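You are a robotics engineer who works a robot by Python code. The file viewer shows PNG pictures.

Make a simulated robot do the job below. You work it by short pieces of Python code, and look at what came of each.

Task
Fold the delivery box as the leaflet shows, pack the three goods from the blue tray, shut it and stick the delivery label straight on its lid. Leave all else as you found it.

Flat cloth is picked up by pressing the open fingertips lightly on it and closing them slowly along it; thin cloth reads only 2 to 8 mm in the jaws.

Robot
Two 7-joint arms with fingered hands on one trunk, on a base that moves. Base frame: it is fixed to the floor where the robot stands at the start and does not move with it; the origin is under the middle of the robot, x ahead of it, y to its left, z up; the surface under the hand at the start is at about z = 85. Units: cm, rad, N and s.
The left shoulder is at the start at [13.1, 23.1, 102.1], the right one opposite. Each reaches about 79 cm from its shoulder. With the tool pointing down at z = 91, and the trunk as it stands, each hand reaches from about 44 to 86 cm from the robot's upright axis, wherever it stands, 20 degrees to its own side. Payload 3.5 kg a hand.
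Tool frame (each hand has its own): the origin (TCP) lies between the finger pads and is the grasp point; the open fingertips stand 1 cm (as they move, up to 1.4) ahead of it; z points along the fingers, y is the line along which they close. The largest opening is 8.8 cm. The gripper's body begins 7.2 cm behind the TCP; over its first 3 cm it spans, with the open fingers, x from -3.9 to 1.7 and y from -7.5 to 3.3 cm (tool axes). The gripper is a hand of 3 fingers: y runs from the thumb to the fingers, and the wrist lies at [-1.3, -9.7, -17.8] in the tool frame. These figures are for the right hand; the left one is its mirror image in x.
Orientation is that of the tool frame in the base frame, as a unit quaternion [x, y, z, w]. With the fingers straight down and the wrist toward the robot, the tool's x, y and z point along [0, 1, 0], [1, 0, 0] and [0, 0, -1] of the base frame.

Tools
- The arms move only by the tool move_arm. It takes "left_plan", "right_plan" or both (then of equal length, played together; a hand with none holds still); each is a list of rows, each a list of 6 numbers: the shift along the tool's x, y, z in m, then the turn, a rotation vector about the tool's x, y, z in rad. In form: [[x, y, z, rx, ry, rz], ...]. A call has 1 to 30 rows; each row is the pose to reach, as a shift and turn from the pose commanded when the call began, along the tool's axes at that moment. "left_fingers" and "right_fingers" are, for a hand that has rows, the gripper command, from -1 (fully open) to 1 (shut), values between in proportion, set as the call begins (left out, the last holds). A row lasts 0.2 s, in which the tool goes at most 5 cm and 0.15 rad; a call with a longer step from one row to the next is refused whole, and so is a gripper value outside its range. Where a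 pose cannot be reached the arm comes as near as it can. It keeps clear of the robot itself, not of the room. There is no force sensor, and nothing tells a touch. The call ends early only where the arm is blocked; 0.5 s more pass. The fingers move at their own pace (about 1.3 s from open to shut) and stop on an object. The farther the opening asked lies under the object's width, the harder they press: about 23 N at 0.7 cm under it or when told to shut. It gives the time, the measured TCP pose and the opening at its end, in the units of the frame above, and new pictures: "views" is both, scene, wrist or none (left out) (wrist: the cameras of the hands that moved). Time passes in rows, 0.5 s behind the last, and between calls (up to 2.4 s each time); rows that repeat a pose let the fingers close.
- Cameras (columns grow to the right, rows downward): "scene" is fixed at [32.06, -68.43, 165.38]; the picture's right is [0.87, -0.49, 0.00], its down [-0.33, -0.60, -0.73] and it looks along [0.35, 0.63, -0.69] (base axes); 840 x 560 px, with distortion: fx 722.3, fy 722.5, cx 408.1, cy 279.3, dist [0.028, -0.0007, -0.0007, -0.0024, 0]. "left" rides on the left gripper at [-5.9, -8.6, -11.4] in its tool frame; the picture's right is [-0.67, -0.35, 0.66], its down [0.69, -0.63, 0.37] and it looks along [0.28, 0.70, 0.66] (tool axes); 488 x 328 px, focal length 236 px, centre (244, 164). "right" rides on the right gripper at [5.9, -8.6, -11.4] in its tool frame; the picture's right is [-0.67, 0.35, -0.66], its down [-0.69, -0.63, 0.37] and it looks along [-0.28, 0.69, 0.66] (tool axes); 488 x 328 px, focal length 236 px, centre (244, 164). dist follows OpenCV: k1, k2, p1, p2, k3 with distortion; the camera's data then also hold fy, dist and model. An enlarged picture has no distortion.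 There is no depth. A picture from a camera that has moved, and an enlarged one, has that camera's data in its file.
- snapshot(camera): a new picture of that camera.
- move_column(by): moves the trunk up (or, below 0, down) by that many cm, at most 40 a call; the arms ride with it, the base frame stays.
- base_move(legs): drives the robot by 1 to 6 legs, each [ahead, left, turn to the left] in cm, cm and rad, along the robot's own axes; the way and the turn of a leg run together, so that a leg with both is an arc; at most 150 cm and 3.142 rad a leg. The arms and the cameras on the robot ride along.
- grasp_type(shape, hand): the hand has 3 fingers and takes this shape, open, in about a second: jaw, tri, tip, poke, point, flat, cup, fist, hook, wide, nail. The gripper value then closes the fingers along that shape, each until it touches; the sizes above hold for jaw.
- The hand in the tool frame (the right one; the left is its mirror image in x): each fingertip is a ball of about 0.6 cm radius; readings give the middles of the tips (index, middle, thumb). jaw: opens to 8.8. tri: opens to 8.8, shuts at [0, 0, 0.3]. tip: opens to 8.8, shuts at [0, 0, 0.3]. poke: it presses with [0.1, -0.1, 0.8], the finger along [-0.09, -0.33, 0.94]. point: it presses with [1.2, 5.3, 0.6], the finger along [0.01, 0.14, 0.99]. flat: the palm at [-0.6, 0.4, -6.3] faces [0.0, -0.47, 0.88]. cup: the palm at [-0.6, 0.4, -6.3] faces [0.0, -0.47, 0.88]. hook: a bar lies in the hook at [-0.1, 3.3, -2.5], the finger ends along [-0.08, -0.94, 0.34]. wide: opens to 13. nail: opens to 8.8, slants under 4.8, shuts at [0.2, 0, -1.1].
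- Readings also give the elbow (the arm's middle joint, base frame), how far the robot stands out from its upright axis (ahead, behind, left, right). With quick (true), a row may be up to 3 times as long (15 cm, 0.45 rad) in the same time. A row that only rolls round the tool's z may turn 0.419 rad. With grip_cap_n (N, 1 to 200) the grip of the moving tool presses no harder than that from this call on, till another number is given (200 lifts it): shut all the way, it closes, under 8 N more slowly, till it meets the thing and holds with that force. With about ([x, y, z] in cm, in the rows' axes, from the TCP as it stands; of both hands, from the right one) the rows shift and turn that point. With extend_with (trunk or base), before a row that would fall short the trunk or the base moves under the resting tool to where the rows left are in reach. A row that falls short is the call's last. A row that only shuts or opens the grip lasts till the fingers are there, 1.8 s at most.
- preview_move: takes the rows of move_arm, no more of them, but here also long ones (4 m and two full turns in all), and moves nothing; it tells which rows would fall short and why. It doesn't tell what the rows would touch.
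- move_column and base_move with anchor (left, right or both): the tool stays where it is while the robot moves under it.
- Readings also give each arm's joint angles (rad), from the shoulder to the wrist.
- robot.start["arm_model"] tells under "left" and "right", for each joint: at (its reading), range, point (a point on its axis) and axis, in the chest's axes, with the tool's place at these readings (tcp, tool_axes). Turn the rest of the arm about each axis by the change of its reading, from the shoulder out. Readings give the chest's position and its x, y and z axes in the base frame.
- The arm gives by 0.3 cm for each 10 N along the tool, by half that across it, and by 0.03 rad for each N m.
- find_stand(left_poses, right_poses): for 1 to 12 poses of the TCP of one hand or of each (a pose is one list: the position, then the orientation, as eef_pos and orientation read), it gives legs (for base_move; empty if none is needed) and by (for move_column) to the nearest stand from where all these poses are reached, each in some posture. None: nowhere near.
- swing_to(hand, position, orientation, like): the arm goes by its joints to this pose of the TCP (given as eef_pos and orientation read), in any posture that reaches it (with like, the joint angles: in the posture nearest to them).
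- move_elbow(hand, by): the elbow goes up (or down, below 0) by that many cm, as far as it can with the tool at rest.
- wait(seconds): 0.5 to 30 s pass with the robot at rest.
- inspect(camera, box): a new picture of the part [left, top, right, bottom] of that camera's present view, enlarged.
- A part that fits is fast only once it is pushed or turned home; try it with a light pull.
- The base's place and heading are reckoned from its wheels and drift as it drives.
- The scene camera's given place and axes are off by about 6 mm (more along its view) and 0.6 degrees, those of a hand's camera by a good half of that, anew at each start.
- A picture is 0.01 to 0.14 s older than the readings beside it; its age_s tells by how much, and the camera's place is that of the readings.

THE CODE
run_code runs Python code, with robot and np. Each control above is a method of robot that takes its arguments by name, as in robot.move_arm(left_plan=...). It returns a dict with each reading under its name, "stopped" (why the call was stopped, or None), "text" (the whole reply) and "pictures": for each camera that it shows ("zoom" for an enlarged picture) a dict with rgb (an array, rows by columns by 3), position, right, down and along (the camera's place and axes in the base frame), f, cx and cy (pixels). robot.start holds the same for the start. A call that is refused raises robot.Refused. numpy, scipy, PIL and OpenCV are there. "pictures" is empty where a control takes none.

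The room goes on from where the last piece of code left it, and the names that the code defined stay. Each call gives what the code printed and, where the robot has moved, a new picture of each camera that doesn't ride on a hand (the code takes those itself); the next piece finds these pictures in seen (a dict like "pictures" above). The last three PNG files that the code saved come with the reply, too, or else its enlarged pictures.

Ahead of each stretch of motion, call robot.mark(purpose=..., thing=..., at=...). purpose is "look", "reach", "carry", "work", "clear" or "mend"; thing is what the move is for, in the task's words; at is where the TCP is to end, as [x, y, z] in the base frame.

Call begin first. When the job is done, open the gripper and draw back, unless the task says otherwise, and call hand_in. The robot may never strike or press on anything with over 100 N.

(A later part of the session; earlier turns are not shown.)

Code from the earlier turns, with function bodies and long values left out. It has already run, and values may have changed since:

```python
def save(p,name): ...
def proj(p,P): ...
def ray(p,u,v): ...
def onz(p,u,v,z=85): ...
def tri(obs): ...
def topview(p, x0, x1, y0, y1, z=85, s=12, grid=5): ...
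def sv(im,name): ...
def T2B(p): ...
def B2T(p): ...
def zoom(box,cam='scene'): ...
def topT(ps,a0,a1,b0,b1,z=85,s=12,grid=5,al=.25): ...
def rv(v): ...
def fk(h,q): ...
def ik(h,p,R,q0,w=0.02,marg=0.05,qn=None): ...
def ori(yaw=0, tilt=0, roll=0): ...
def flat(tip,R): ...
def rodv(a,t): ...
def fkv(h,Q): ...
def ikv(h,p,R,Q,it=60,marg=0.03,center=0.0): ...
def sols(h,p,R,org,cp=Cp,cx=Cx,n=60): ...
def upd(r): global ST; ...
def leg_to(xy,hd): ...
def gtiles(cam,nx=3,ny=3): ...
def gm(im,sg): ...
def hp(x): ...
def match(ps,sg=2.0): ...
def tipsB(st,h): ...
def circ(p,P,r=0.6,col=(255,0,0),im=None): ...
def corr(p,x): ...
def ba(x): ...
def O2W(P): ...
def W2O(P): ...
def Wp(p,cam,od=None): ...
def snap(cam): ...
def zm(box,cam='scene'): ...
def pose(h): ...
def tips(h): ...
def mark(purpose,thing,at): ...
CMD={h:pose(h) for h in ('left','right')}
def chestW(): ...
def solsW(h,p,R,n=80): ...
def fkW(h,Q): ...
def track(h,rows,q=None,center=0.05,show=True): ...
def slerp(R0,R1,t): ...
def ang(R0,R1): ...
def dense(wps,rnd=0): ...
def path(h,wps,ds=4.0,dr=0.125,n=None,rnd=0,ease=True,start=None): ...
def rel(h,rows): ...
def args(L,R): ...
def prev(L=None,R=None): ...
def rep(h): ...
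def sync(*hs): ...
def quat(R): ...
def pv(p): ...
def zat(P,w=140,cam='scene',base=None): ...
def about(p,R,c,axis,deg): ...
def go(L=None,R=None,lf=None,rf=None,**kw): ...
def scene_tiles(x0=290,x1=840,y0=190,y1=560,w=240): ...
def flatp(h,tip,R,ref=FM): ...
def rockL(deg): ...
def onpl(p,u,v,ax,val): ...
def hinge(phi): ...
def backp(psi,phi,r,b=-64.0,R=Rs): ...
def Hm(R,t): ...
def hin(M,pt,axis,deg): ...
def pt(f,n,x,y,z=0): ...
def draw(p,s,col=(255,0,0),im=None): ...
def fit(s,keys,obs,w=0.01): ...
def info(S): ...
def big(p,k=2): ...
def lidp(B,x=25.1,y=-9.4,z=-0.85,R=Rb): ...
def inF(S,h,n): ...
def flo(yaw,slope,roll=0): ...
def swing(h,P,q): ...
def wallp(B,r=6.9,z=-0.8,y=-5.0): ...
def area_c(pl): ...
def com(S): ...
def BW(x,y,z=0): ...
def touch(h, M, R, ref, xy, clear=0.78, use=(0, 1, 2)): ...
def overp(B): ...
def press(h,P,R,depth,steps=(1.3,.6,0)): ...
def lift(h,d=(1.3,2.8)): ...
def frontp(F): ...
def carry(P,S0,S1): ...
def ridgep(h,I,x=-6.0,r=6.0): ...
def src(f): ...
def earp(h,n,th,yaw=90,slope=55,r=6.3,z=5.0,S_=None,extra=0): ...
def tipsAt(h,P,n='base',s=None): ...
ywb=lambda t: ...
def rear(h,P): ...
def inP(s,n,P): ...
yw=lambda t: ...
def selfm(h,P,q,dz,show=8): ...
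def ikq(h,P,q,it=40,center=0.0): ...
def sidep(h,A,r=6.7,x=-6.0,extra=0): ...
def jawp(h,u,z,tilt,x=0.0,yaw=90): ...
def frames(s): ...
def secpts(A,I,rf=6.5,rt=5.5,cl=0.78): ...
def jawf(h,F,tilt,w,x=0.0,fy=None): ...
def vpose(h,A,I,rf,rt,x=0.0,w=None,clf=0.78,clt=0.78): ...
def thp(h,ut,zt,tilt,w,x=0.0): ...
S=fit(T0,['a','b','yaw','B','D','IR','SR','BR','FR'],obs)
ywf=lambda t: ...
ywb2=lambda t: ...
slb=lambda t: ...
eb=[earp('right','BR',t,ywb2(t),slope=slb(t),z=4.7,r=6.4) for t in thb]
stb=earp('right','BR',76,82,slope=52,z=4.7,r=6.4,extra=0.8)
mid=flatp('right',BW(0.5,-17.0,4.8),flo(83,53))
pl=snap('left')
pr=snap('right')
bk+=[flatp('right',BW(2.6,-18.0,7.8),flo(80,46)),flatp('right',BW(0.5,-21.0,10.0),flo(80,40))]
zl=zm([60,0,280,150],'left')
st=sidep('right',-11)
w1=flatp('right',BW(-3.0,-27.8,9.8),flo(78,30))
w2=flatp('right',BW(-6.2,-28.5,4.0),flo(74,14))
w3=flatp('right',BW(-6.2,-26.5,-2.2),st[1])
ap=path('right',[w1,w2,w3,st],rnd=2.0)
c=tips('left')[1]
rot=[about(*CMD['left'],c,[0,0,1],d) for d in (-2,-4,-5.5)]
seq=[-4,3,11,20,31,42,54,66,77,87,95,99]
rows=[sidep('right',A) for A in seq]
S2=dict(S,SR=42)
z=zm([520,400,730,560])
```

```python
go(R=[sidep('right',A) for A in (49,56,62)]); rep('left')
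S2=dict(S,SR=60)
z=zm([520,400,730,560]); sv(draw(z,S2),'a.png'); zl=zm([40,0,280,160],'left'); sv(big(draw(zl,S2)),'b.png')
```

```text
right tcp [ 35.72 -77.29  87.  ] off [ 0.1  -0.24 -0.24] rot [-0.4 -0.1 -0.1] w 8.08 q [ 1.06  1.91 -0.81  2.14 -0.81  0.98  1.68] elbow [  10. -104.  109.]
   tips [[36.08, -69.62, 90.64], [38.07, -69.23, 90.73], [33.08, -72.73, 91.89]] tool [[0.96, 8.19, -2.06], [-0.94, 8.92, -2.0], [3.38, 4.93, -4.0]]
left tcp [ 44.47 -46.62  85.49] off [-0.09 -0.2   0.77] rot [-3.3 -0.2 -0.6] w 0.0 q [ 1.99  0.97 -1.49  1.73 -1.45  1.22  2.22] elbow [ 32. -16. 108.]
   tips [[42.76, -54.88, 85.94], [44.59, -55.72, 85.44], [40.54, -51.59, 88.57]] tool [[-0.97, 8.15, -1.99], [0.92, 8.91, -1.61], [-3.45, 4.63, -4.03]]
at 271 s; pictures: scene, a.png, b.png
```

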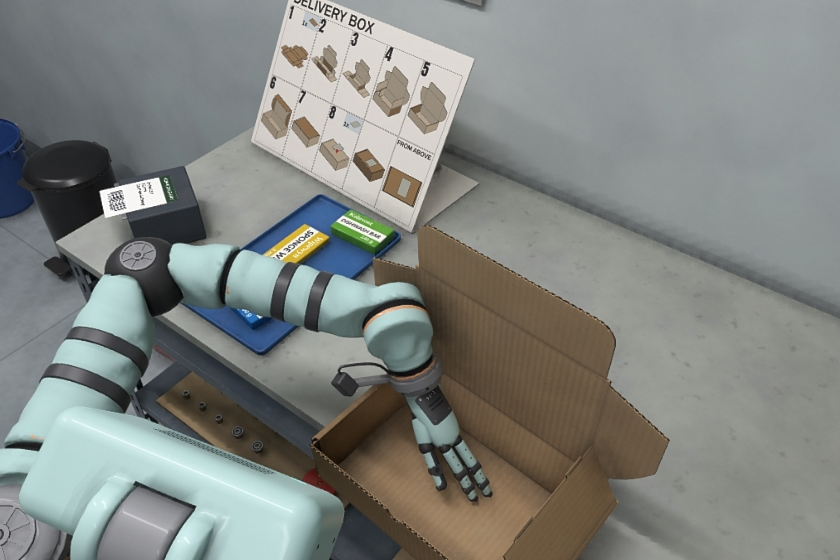

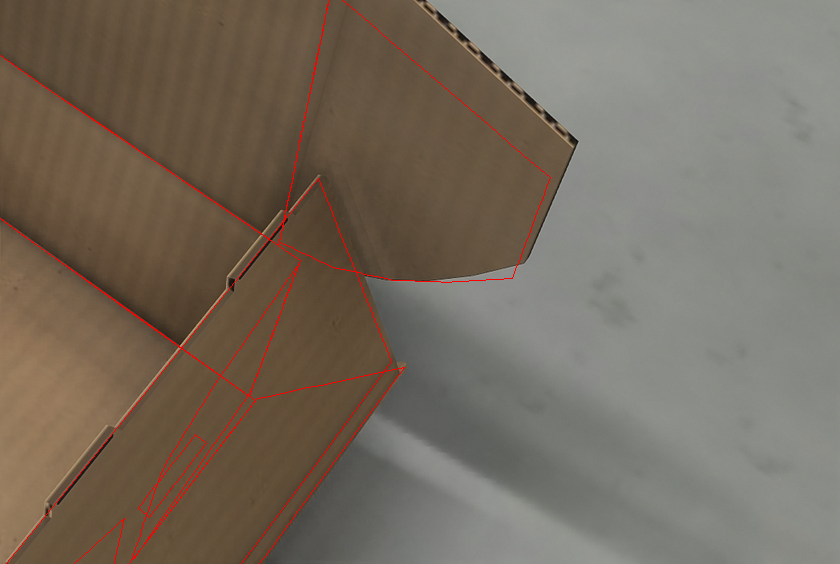

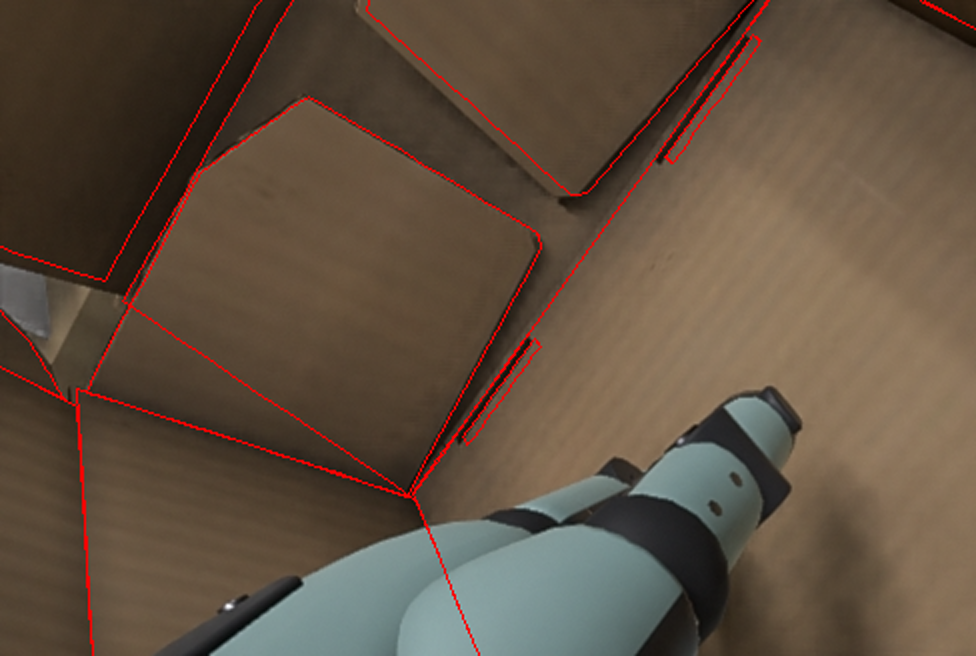

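```python
S['D']=10
go(R=[sidep('right',A) for A in (70,80,89,95,97)]); 
z=zm([470,400,680,560]); sv(draw(z,dict(S,SR=97)),'a.png')
bk=[sidep('right',A) for A in (90,76,60,46,38)]
pre=jawp('right',11.2,9.8,41)
mid=(bk[-1][0]+[0,-3.0,0.5],bk[-1][1])
ap=path('right',[mid,pre],start=bk[-1],rnd=2)
for P in bk+ap: print(tipsAt('right',P).tolist())
prev(R=bk+ap)
mark('reach','right inner flap of the box',pre[0])
go(R=bk+ap)
upd(robot.grasp_type(shape='jaw',hand='right')); rep('right'); rep('left')
S2=dict(S,SR=44,IR=58)
z=zm([520,400,730,560]); sv(draw(z,S2),'b.png'); zl=zm([40,0,280,160],'left'); sv(big(draw(zl,S2)),'c.png')
```

```text
right tcp [ 37.58 -73.81  89.21] off [-0.01 -0.13  0.01] rot [ 0.5 -0.4 -0.2] w 8.08 q [ 1.23  1.71 -0.77  2.1  -1.13  1.16  1.96] elbow [  15. -104.  106.]
   tips [[37.51, -65.88, 92.28], [39.4, -65.52, 91.62], [34.7, -69.06, 93.78]] tool [[0.96, 8.19, -2.06], [-0.88, 8.68, -1.32], [3.38, 4.93, -4.0]]
[[-2.9, -15.2, 6.9], [-1.0, -14.4, 6.7], [-5.5, -18.6, 8.5]]
[[-2.9, -16.8, 6.5], [-1.0, -16.0, 6.3], [-5.6, -20.1, 7.9]]
[[-4.4, -18.4, 5.5], [-2.4, -17.6, 5.4], [-7.1, -21.7, 6.9]]
[[-5.7, -19.5, 4.4], [-3.7, -18.8, 4.3], [-8.6, -22.8, 5.6]]
[[-6.5, -20.0, 3.6], [-4.5, -19.4, 3.5], [-9.4, -23.3, 4.7]]
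[[-6.2, -22.0, 4.1], [-4.3, -21.3, 4.0], [-9.2, -25.3, 5.2]]
[[-5.1, -22.2, 7.1], [-3.1, -21.5, 7.1], [-7.9, -25.7, 7.8]]
[[-3.9, -21.5, 9.9], [-1.9, -20.7, 10.0], [-6.6, -25.1, 10.3]]
[[-2.7, -20.8, 12.8], [-0.8, -20.0, 13.0], [-5.3, -24.6, 12.7]]
[[-1.4, -20.3, 15.5], [0.4, -19.4, 15.8], [-3.9, -24.0, 15.1]]
[[-1.0, -20.0, 16.6], [0.9, -19.1, 16.9], [-3.4, -23.8, 16.0]]
every row is in reach
right fingertips at the last pose, as now bent (base frame): [[64.0, -50.3, 101.8], [65.5, -48.7, 101.5], [62.9, -54.6, 101.0]]
right tcp [ 39.72 -76.55  94.86] off [ 0.07 -0.13 -0.11] rot [-0.3 -0.1 -0.2] w 8.08 q [ 1.06  1.8  -0.82  1.85 -0.31  1.26  1.13] elbow [  12. -104.  107.]
   tips [[39.1, -71.63, 101.76], [40.97, -70.98, 102.0], [36.42, -75.18, 101.1]] tool [[0.96, 8.19, -2.06], [-0.86, 8.94, -1.73], [3.38, 4.93, -4.0]]
right tcp [ 39.72 -76.56  94.9 ] off [ 0.08 -0.14 -0.07] rot [-0.3 -0.1 -0.2] w 8.26 q [ 1.07  1.8  -0.82  1.85 -0.31  1.26  1.14] elbow [  12. -104.  107.]
   tips [[39.48, -72.59, 97.98], [40.91, -72.61, 97.98], [38.71, -79.57, 91.92]] tool [[0.53, 4.99, 0.23], [-0.9, 5.06, 0.29], [0.8, -4.28, 0.25]]
left tcp [ 44.43 -46.64  85.6 ] off [-0.13 -0.22  0.88] rot [-3.3 -0.2 -0.1] w 0.0 q [ 1.99  0.98 -1.49  1.73 -1.45  1.22  2.23] elbow [ 32. -15. 108.]
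   tips [[42.8, -54.91, 86.05], [44.68, -55.76, 85.66], [40.55, -51.64, 88.68]] tool [[-0.97, 8.15, -1.99], [0.97, 8.91, -1.73], [-3.45, 4.63, -4.03]]
at 276 s; pictures: scene, a.png, b.png, c.png
```

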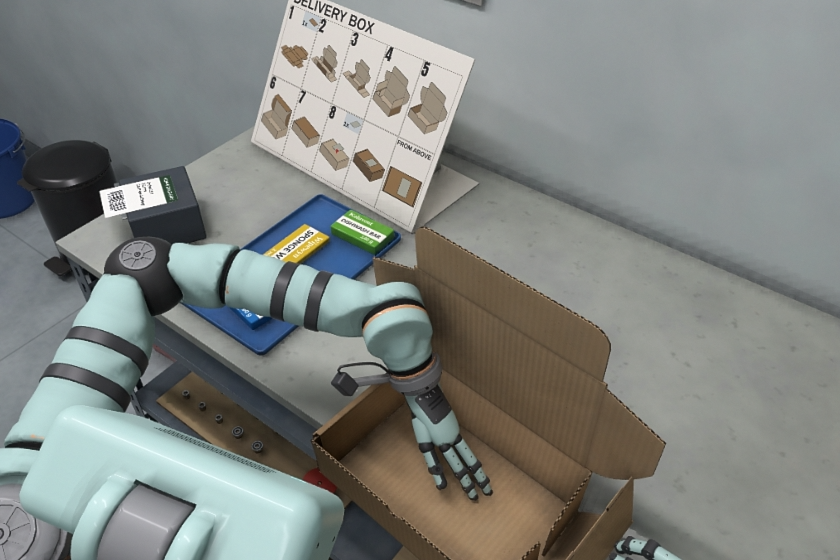

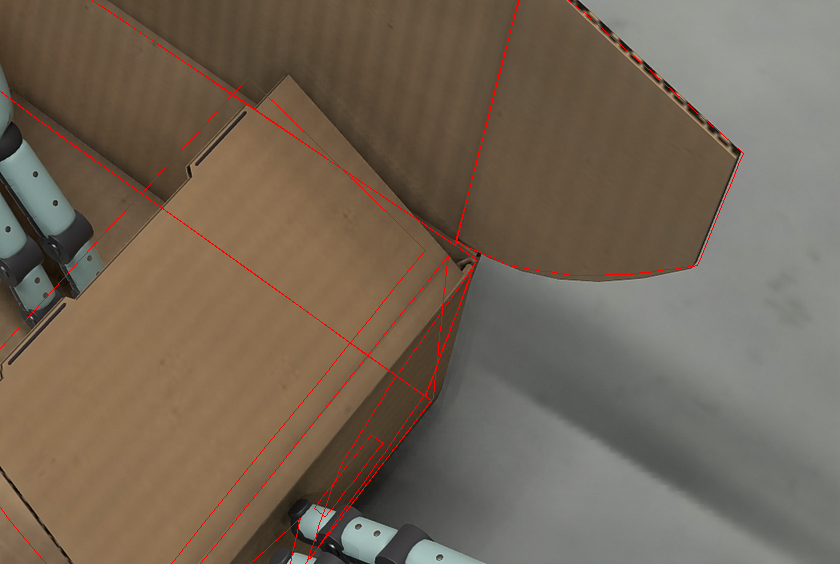

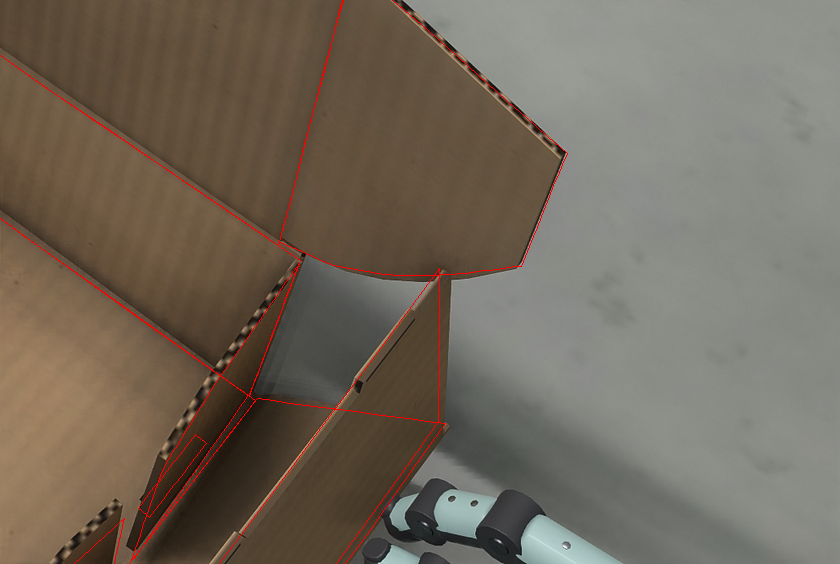

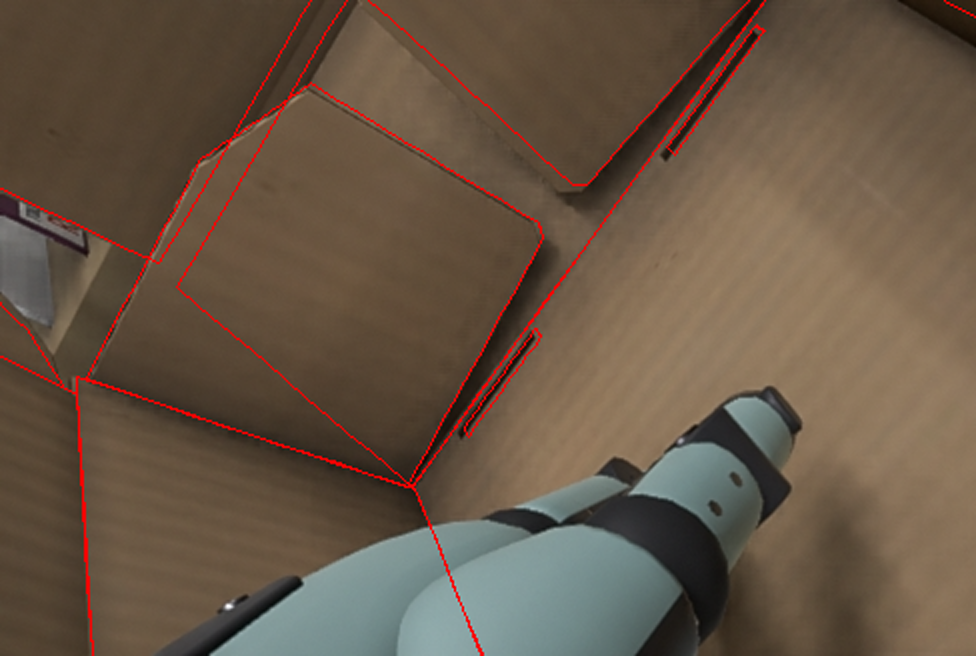

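```python
S.update(SR=44,IR=57)
rr=[]
for A,I,t,cl in ((44,57,42,1.5),(45,60,43,.78),(49,67,44,.78),(55,73,45,.78),(61,78,46,.78)):
    F_,T_=secpts(A,I,cl=cl); P,th=jawf('right',F_,t,7.0,fy=4.05); rr.append(P)
for A,I in ((68,81),(75,77),(82,74),(87,73),(89,75)):
    P,t,w=vpose('right',A,I,6.4,6.3,w=6.8); rr.append(P)
for I,rf,rt in ((83,6.2,5.7),(91,6.1,5.3),(98,6.1,4.9)):
    P,t,w=vpose('right',89,I,rf,rt,w=6.7); rr.append(P)
print(inP(S,'base',CMD['right'][0]),inP(S,'base',rr[0][0]))
prev(R=rr)
mark('work','right inner flap of the box',rr[-1][0])
go(R=rr,rf=-0.57)
S2=dict(S,SR=90,IR=96)
z=zm([470,400,680,560]); sv(draw(z,S2),'a.png'); zl=zm([40,0,280,160],'left'); sv(np.clip(big(draw(zl,S2))*1.5,0,255).astype(np.uint8),'b.png'); print(inF(S,'right','base'))
```

```text
[  0.  -24.8   9.8] [  0.  -22.9   9.8]
every row is in reach
right fingertips at the last pose, as now bent (base frame): [[60.1, -37.2, 93.7], [61.4, -36.6, 93.7], [62.5, -45.2, 89.7]]
right tcp [ 40.67 -62.7   91.88] off [ 0.05 -0.09 -0.05] rot [-0.1  0.   0.2] w 7.04 q [ 1.62  1.5  -1.21  2.05 -0.77  0.78  1.9 ] elbow [  21. -100.  106.]
   tips [[40.44, -58.88, 93.3], [41.87, -58.92, 93.32], [40.34, -66.27, 89.79]] tool [[0.48, 4.04, 0.33], [-0.95, 4.1, 0.34], [0.09, -4.13, 0.37]]
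[[ -0.44  -7.25   8.13]
 [  0.99  -7.18   8.15]
 [ -0.02 -14.62   4.62]]
at 279 s; pictures: scene, a.png, b.png
```

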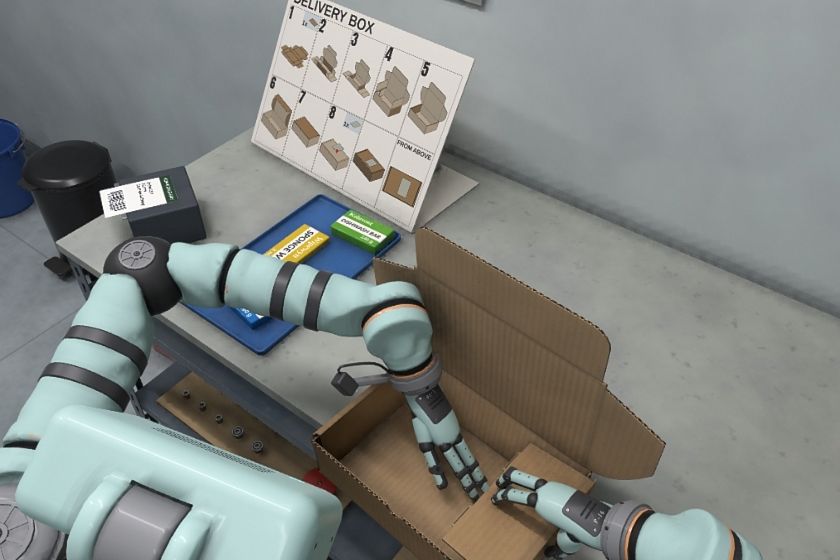

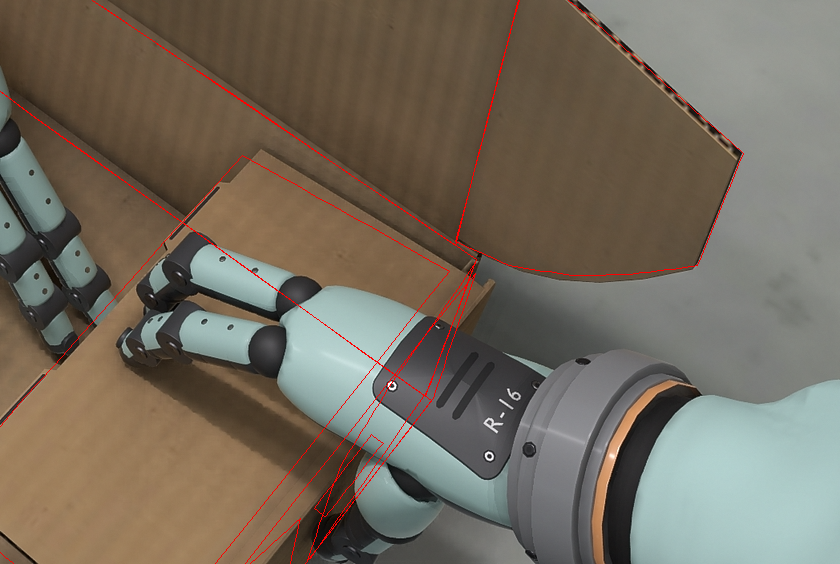

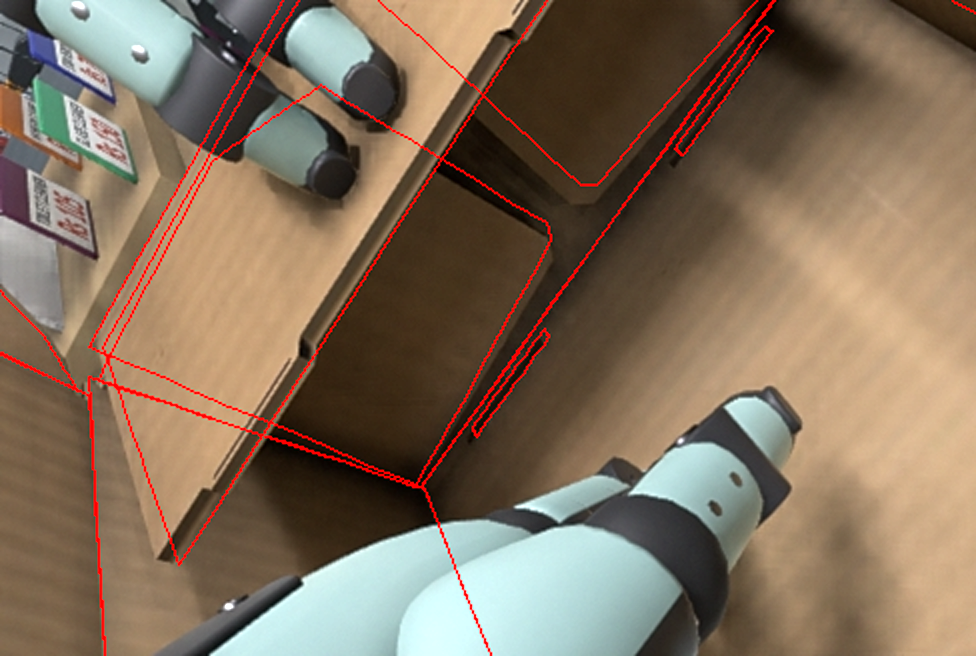

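```python
rr=[]
for I,rf,rt in ((96,5.3,5.3),(101,5.4,5.1),(108,5.5,4.8),(115,5.7,4.5)):
    P,t,w=vpose('right',90.5,I,rf,rt,w=5.3,clt=0.6); rr.append(P); print(I,round(t),round(w,1),inP(S,'base',P[0]))
go(R=rr,rf=-0.2)
S2=dict(S,SR=90,IR=115,JR=25)
z=zm([470,400,680,560]); sv(draw(z,S2),'a.png'); zl=zm([40,0,280,160],'left'); sv(np.clip(big(draw(zl,S2))*1.5,0,255).astype(np.uint8),'b.png'); print(inF(S,'right','base'))
```

```text
96 26 5.5 [ -0.  -11.3   6.9]
101 24 5.4 [ -0.  -11.2   6.6]
108 21 5.3 [  0.  -11.2   6.1]
115 17 5.2 [  0.  -11.1   5.6]
right tcp [ 40.47 -62.81  90.63] off [-0.14 -0.07 -0.18] rot [-0.1 -0.2 -0.1] w 5.79 q [ 1.75  1.47 -1.31  2.05 -0.97  0.84  2.07] elbow [ 22. -99. 107.]
   tips [[40.27, -59.41, 91.26], [41.65, -59.43, 91.39], [40.25, -65.96, 89.34]] tool [[0.44, 3.42, 0.37], [-0.94, 3.53, 0.27], [0.0, -3.39, 0.33]]
[[ -0.57  -7.79   6.09]
 [  0.81  -7.71   6.22]
 [ -0.13 -14.32   4.17]]
at 281 s; pictures: scene, a.png, b.png
```

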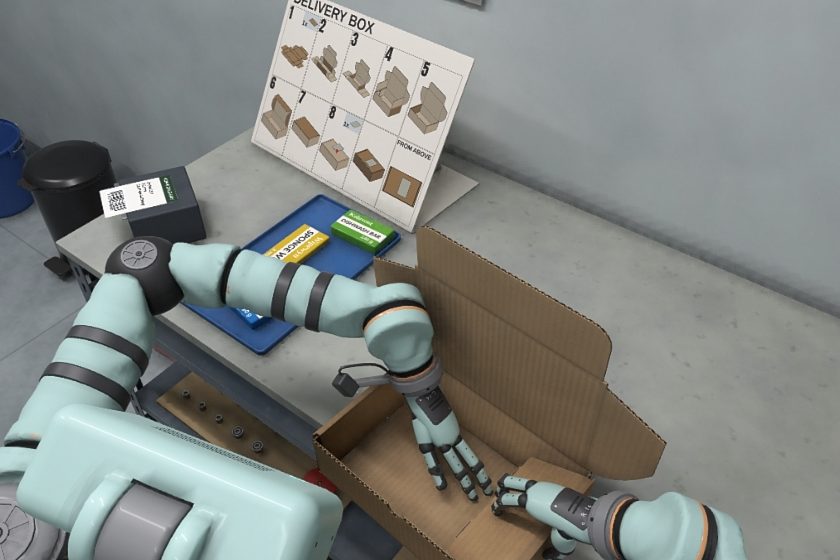

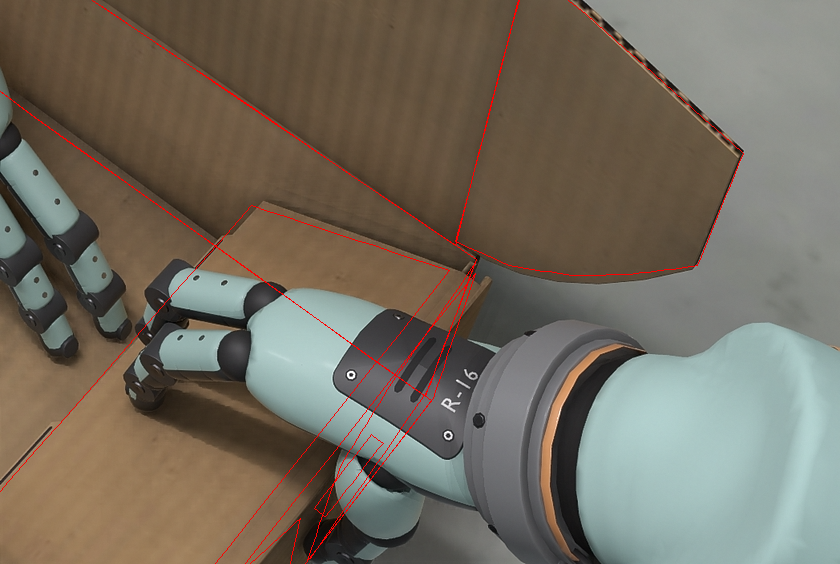

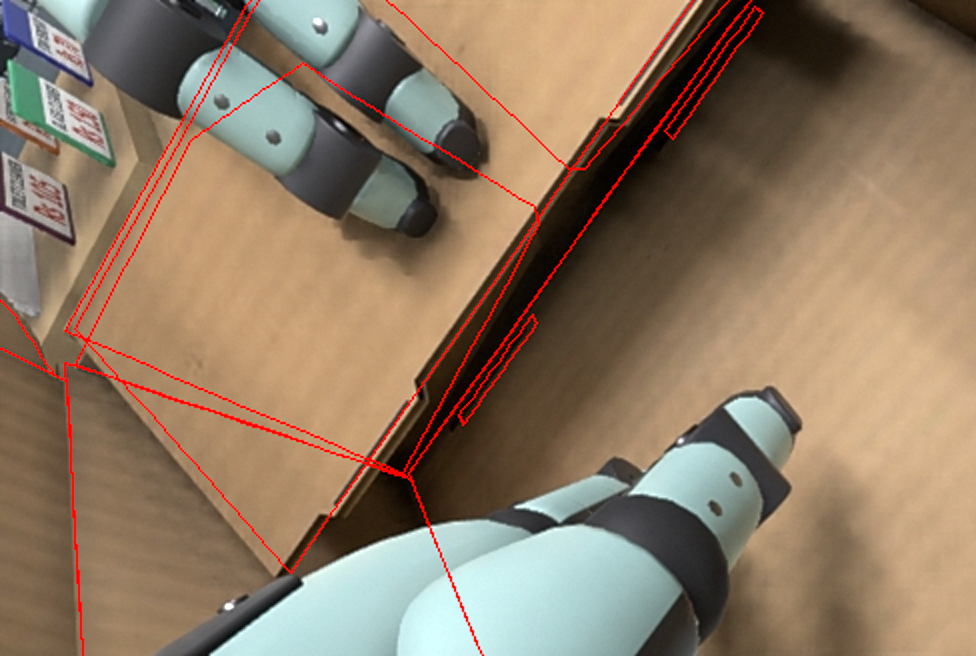

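```python
rr=[thp('right',0.7,zt,t,w) for zt,t,w in ((4.1,14,4.9),(3.8,10,4.0),(3.5,6,3.5),(3.2,3,3.5))]
go(R=rr,rf=0.2)
rr=[jawp('right',u,z_,t) for u,z_,t in ((-1.1,3.3,4),(-0.6,3.4,6),(-0.35,3.5,8),(-0.3,3.6,10),(-0.3,3.6,10))]
go(R=rr,rf=1); rep('left')
S2=dict(S,SR=90,IR=163,JR=60)
z=zm([470,400,680,560]); sv(draw(z,S2),'a.png'); zl=zm([40,0,280,160],'left'); sv(np.clip(big(draw(zl,S2))*1.5,0,255).astype(np.uint8),'b.png'); print(inF(S,'right','base'),inF(S,'left','base'))
```

```text
right tcp [ 40.48 -63.72  88.83] off [-0.07 -0.12  0.04] rot [-0.3  0.   0. ] w 3.73 q [ 1.9   1.4  -1.43  2.04 -1.23  0.99  2.25] elbow [ 24. -98. 109.]
   tips [[40.2, -61.23, 88.68], [41.56, -61.29, 88.65], [40.32, -65.98, 88.51]] tool [[0.46, 2.45, 0.26], [-0.9, 2.48, 0.3], [0.0, -2.28, 0.21]]
right tcp [ 40.58 -65.04  88.48] off [ 0.13 -0.09 -0.29] rot [-0.3 -0.1 -0.1] w 2.18 q [ 1.78  1.48 -1.37  2.06 -1.09  0.91  2.11] elbow [  22. -100.  108.]
   tips [[40.2, -63.16, 88.47], [41.64, -63.27, 88.38], [40.55, -66.31, 88.16]] tool [[0.51, 1.82, 0.32], [-0.93, 1.79, 0.41], [-0.06, -1.31, 0.1]]
left tcp [ 44.44 -46.67  85.44] off [-0.12 -0.24  0.72] rot [-2.9 -0.3 -0.1] w 0.0 q [ 1.99  0.96 -1.5   1.73 -1.46  1.22  2.24] elbow [ 32. -16. 109.]
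   tips [[42.8, -54.94, 85.82], [44.65, -56.1, 85.66], [40.55, -51.69, 88.48]] tool [[-0.97, 8.15, -1.99], [0.96, 9.17, -2.01], [-3.45, 4.63, -4.03]]
[[ -0.38 -11.53   3.3 ]
 [  1.06 -11.55   3.21]
 [  0.19 -14.65   2.99]] [[ 1.64 -3.15  0.65]
 [ 3.56 -4.18  0.49]
 [-0.83 -0.07  3.31]]
at 284 s; pictures: scene, a.png, b.png
```

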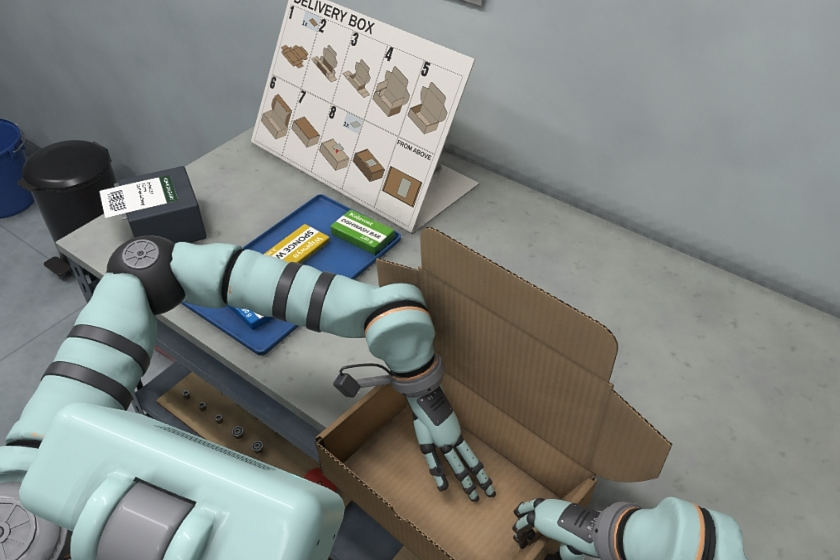

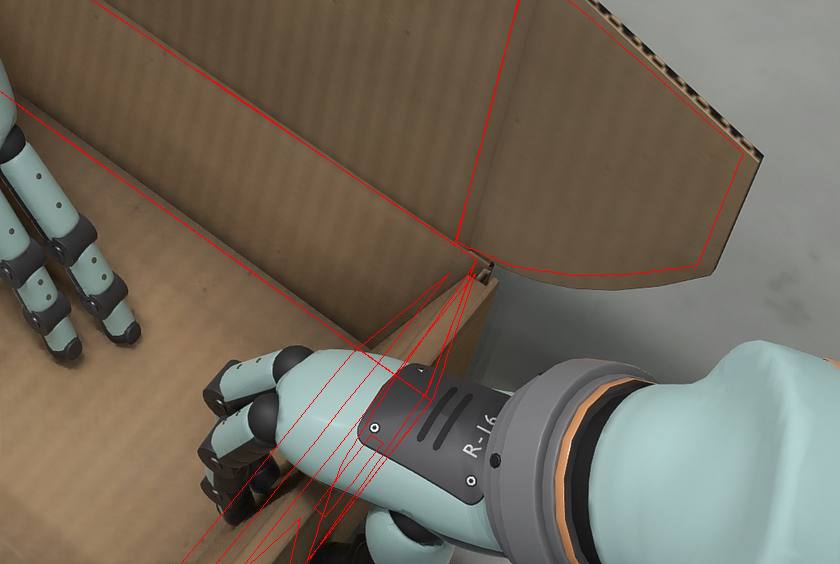

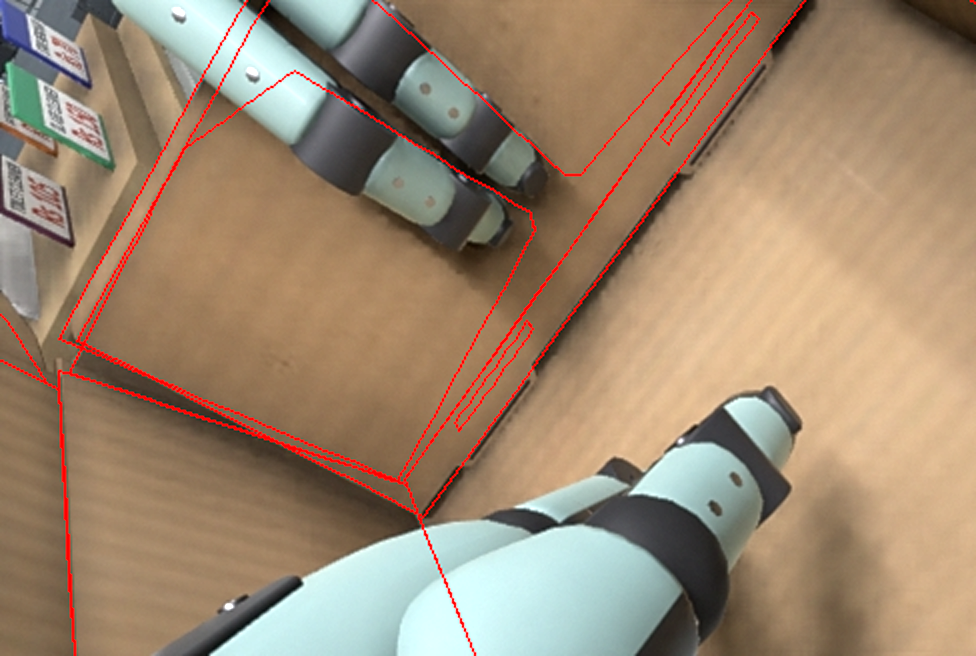

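```python
S['b']-=0.35; S['a']+=0.15
RLp=flo(-76+S['yaw'],25.5)
p0,R0_=CMD['left']
up=[(p0+[0,0,d],R0_) for d in (0.6,1.3,2.2)]
a1=flatp('left',BW(1.4,-8.9,1.3),RLp)
ap=path('left',[a1],start=up[-1])
ph=[flatp('left',BW(1.4,-y,1.25),RLp) for y in (9.9,10.7,11.5,12.2,12.8)]
for P in up+ap+ph: print(tipsAt('left',P).tolist(), inP(S,'base',rear('left',P)['wrist']),inP(S,'base',rear('left',P)['cam']),inP(S,'base',rear('left',P)['flange']))
track('left',up+ap+ph,show=3); prev(L=up+ap+ph)
```

```text
[[1.6, -2.5, 0.2], [3.4, -3.3, -0.4], [-0.8, 0.2, 2.9]] [ 4.  10.9 19.8] [-3.2 11.5 13.3] [ 2.9  8.1 12.4]
[[1.6, -2.5, 0.9], [3.4, -3.3, 0.3], [-0.8, 0.2, 3.6]] [ 4.  10.9 20.5] [-3.2 11.5 14. ] [ 2.9  8.1 13.1]
[[1.6, -2.5, 1.8], [3.4, -3.3, 1.2], [-0.8, 0.2, 4.5]] [ 4.  10.9 21.4] [-3.2 11.5 14.9] [ 2.9  8.1 14. ]
[[1.3, -3.5, 1.7], [3.2, -4.2, 1.3], [-1.2, -0.8, 4.4]] [ 3.  10.9 20.8] [-4.2 10.8 14.2] [ 2.1  7.7 13.5]
[[0.7, -5.0, 1.7], [2.7, -5.7, 1.3], [-2.0, -2.3, 4.1]] [ 1.4 10.7 19.7] [-5.7  9.8 13.1] [ 0.8  7.  12.6]
[[0.2, -6.5, 1.7], [2.1, -7.1, 1.3], [-2.7, -3.8, 3.9]] [-0.4 10.4 18.5] [-7.3  8.6 12. ] [-0.6  6.2 11.7]
[[-0.4, -8.0, 1.7], [1.6, -8.4, 1.4], [-3.5, -5.3, 3.6]] [-2.2 10.1 17.2] [-8.9  7.4 10.8] [-2.1  5.4 10.7]
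[[-0.6, -8.5, 1.6], [1.4, -8.9, 1.4], [-3.8, -5.8, 3.5]] [-2.9  9.9 16.6] [-9.6  6.9 10.3] [-2.7  5.1 10.3]
[[-0.6, -9.5, 1.6], [1.4, -9.9, 1.3], [-3.8, -6.8, 3.5]] [-2.9  8.9 16.6] [-9.6  5.9 10.2] [-2.7  4.1 10.3]
[[-0.6, -10.3, 1.6], [1.4, -10.7, 1.3], [-3.8, -7.6, 3.5]] [-2.9  8.1 16.6] [-9.6  5.1 10.2] [-2.7  3.3 10.3]
[[-0.6, -11.1, 1.6], [1.4, -11.5, 1.3], [-3.8, -8.4, 3.5]] [-2.9  7.3 16.6] [-9.6  4.3 10.2] [-2.7  2.5 10.3]
[[-0.6, -11.8, 1.6], [1.4, -12.2, 1.3], [-3.8, -9.1, 3.5]] [-2.9  6.6 16.6] [-9.6  3.6 10.2] [-2.7  1.8 10.3]
[[-0.6, -12.4, 1.6], [1.4, -12.8, 1.3], [-3.8, -9.7, 3.5]] [-2.9  6.  16.6] [-9.6  3.  10.2] [-2.7  1.2 10.3]
0 [ 2.    0.93 -1.52  1.69 -1.48  1.26  2.22] err 0.00 elbow [ 32. -17. 109.] wrist [ 46. -41. 105.]
3 [ 1.99  0.95 -1.47  1.73 -1.49  1.24  2.3 ] err 0.00 elbow [ 32. -16. 109.] wrist [ 45. -41. 106.]
6 [ 1.87  0.98 -1.41  1.96 -1.66  0.91  2.83] err 0.00 elbow [ 32. -15. 106.] wrist [ 40. -42. 102.]
9 [ 1.82  0.92 -1.34  1.96 -1.79  0.93  2.95] err 0.00 elbow [ 32. -16. 104.] wrist [ 39. -44. 102.]
12 [ 1.76  0.83 -1.25  1.92 -1.89  1.03  2.96] err 0.00 elbow [ 33. -18. 102.] wrist [ 39. -46. 102.]
every row is in reach
left fingertips at the last pose, as now bent (base frame): [[62.2, -43.2, 86.8], [64.4, -43.1, 86.8], [58.3, -41.6, 88.6]]
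at 284 s; pictures: scene
```

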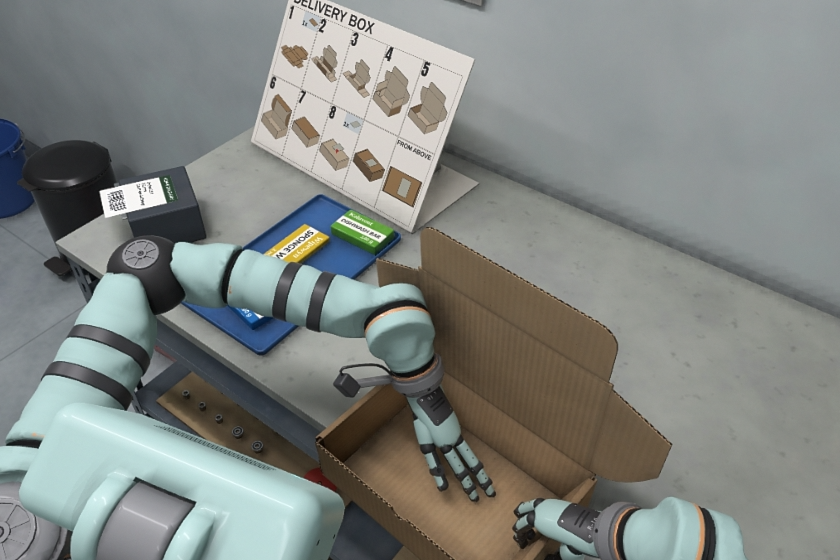

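```python
RLp=flo(-78+S['yaw'],26)
a1=flatp('left',BW(1.2,-8.9,1.3),RLp)
ap=path('left',[a1],start=up[-1])
ph=[flatp('left',BW(1.2,-y,1.25),RLp) for y in (9.9,10.7,11.5,12.2,12.8)]
mark('work','tabs of the right inner flap',ph[-1][0])
go(L=up+ap+ph); rep('right')
S2=dict(S,SR=90,IR=180,JR=90)
z=zm([470,400,680,560]); sv(draw(z,S2),'a.png'); pl=snap('left'); sv(np.clip(big(draw(pl,S2))*1.5,0,255).astype(np.uint8),'b.png'); print(inF(S,'right','base'),inF(S,'left','base'))
```

```text
left tcp [ 39.59 -56.08  84.41] off [-0.11  0.17 -0.06] rot [-0.1 -0.2  0.2] w 0.0 q [ 1.93  0.88 -1.44  1.94 -1.72  0.85  2.98] elbow [ 33. -18. 106.]
   tips [[39.74, -64.05, 86.73], [41.76, -64.26, 85.94], [36.79, -61.0, 88.6]] tool [[-0.97, 7.99, -2.02], [0.99, 8.46, -1.2], [-3.45, 4.63, -4.03]]
right tcp [ 40.59 -65.27  88.55] off [ 0.14 -0.32 -0.22] rot [-0.4 -0.2 -0.1] w 1.26 q [ 1.79  1.49 -1.37  2.06 -1.09  0.92  2.1 ] elbow [ 22. -99. 108.]
   tips [[40.07, -64.48, 88.58], [41.53, -64.56, 88.74], [40.49, -66.16, 88.35]] tool [[0.58, 0.75, 0.09], [-0.88, 0.79, -0.06], [0.04, -0.92, 0.05]]
[[ -0.59 -12.52   3.41]
 [  0.87 -12.51   3.57]
 [ -0.05 -14.17   3.18]] [[ -0.95 -12.11   1.56]
 [  1.08 -12.19   0.77]
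 [ -4.1   -9.28   3.43]]
at 286 s; pictures: scene, a.png, b.png
```

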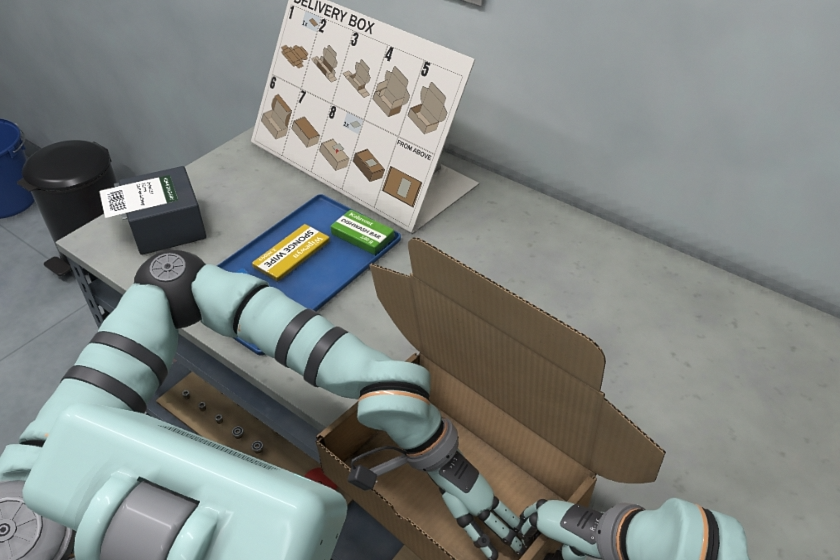

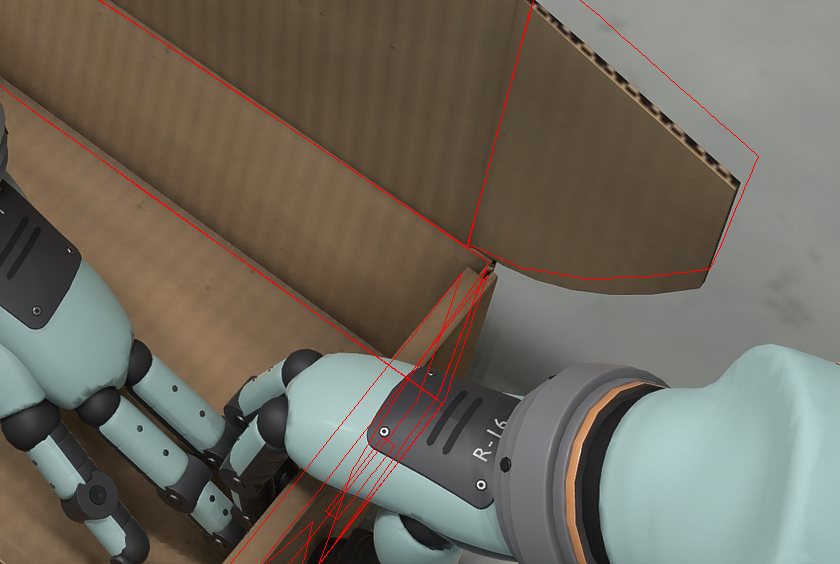

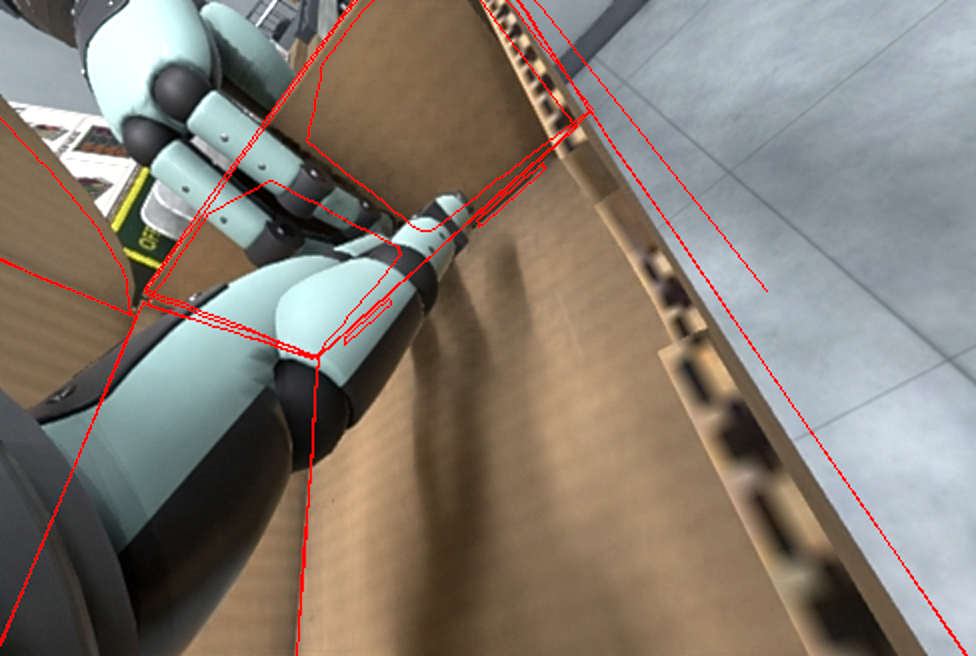

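```python
zl=zm([215,45,320,115],'left'); sv(np.clip(big(zl)*2.0,0,255).astype(np.uint8),'a.png')
pr=snap('right'); sv(big(draw(pr,S2)),'b.png')
```

```text
at 286 s; pictures: a.png, b.png
```

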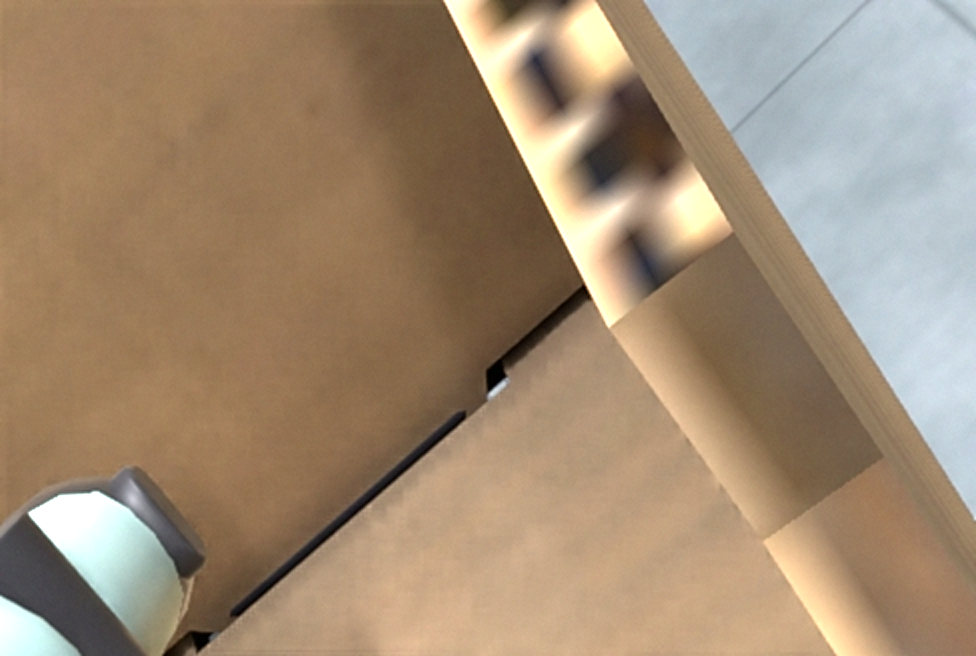

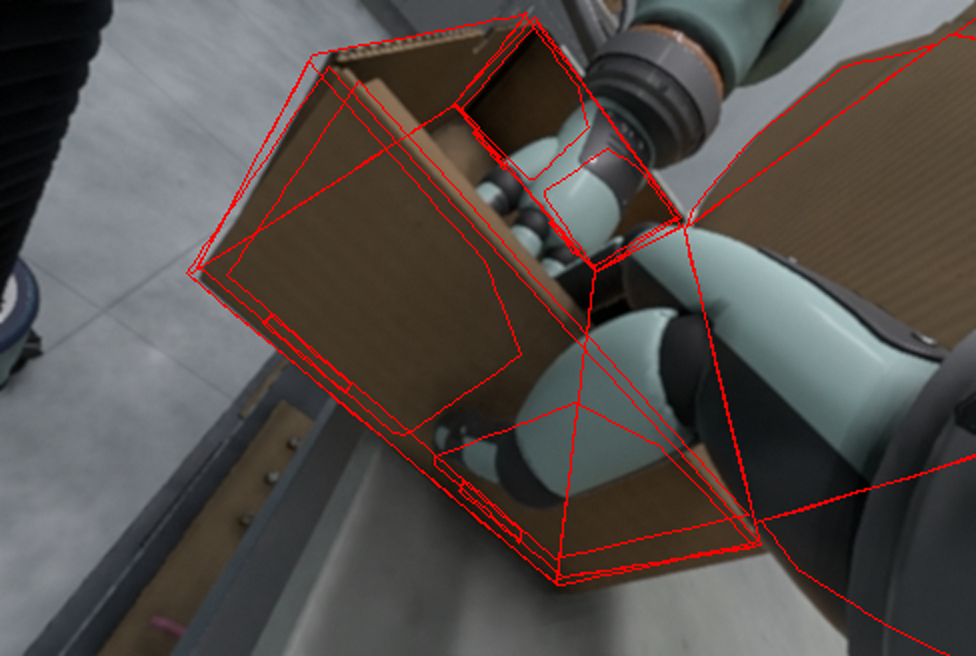

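```python
ph=[flatp('left',BW(1.2,-y,1.25),RLp) for y in (13.1,13.3)]
go(L=ph); rep('right')
r1=flatp('left',BW(1.2,-10.3,2.0),flo(-80+S['yaw'],28)); r2=flatp('left',BW(0.5,-6.0,6.0),flo(-82+S['yaw'],36))
mark('clear','right side wall of the box',r2[0])
go(L=path('left',[r1,r2],rnd=1.0))
pl=snap('left'); zl=zm([120,0,330,140],'left'); sv(np.clip(big(zl)*2.0,0,255).astype(np.uint8),'a.png'); rep('right')
ps=snap('scene'); sv(np.vstack([draw(pl,S2),draw(snap('right'),S2)]),'b.png')
```

```text
left tcp [ 39.55 -56.37  84.44] off [-0.11  0.38 -0.03] rot [-0.1  0.1  0.3] w 0.0 q [ 1.93  0.87 -1.44  1.94 -1.72  0.85  2.99] elbow [ 33. -18. 106.]
   tips [[39.79, -64.3, 86.73], [41.79, -64.62, 85.85], [36.8, -61.29, 88.65]] tool [[-0.92, 7.96, -1.98], [1.02, 8.53, -1.08], [-3.45, 4.63, -4.03]]
right tcp [ 40.63 -65.46  88.48] off [ 0.18 -0.51 -0.29] rot [-0.5 -0.1 -0.1] w 1.21 q [ 1.79  1.49 -1.37  2.06 -1.09  0.92  2.1 ] elbow [ 22. -99. 108.]
   tips [[40.33, -64.88, 88.48], [41.53, -64.91, 88.63], [40.52, -66.52, 88.16]] tool [[0.34, 0.55, 0.09], [-0.86, 0.63, -0.04], [0.04, -1.1, 0.14]]
left tcp [ 39.99 -49.12  90.9 ] off [-0.08 -0.03  0.11] rot [0.  0.1 0.1] w 0.0 q [ 2.07  1.03 -1.41  1.92 -1.5   1.19  2.6 ] elbow [ 31. -15. 111.]
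   tips [[39.58, -57.48, 91.79], [41.54, -58.13, 91.31], [36.93, -54.49, 94.26]] tool [[-1.01, 8.11, -2.03], [0.9, 8.95, -1.66], [-3.45, 4.63, -4.03]]
right tcp [ 40.58 -65.06  88.49] off [ 0.13 -0.11 -0.28] rot [-0.5 -0.   0.1] w 0.89 q [ 1.79  1.49 -1.37  2.06 -1.09  0.92  2.11] elbow [ 22. -99. 108.]
   tips [[40.44, -64.35, 88.45], [41.59, -64.21, 88.47], [40.68, -65.83, 88.17]] tool [[0.19, 0.68, 0.15], [-0.95, 0.9, 0.17], [-0.15, -0.8, 0.19]]
at 289 s; pictures: scene, a.png, b.png
```

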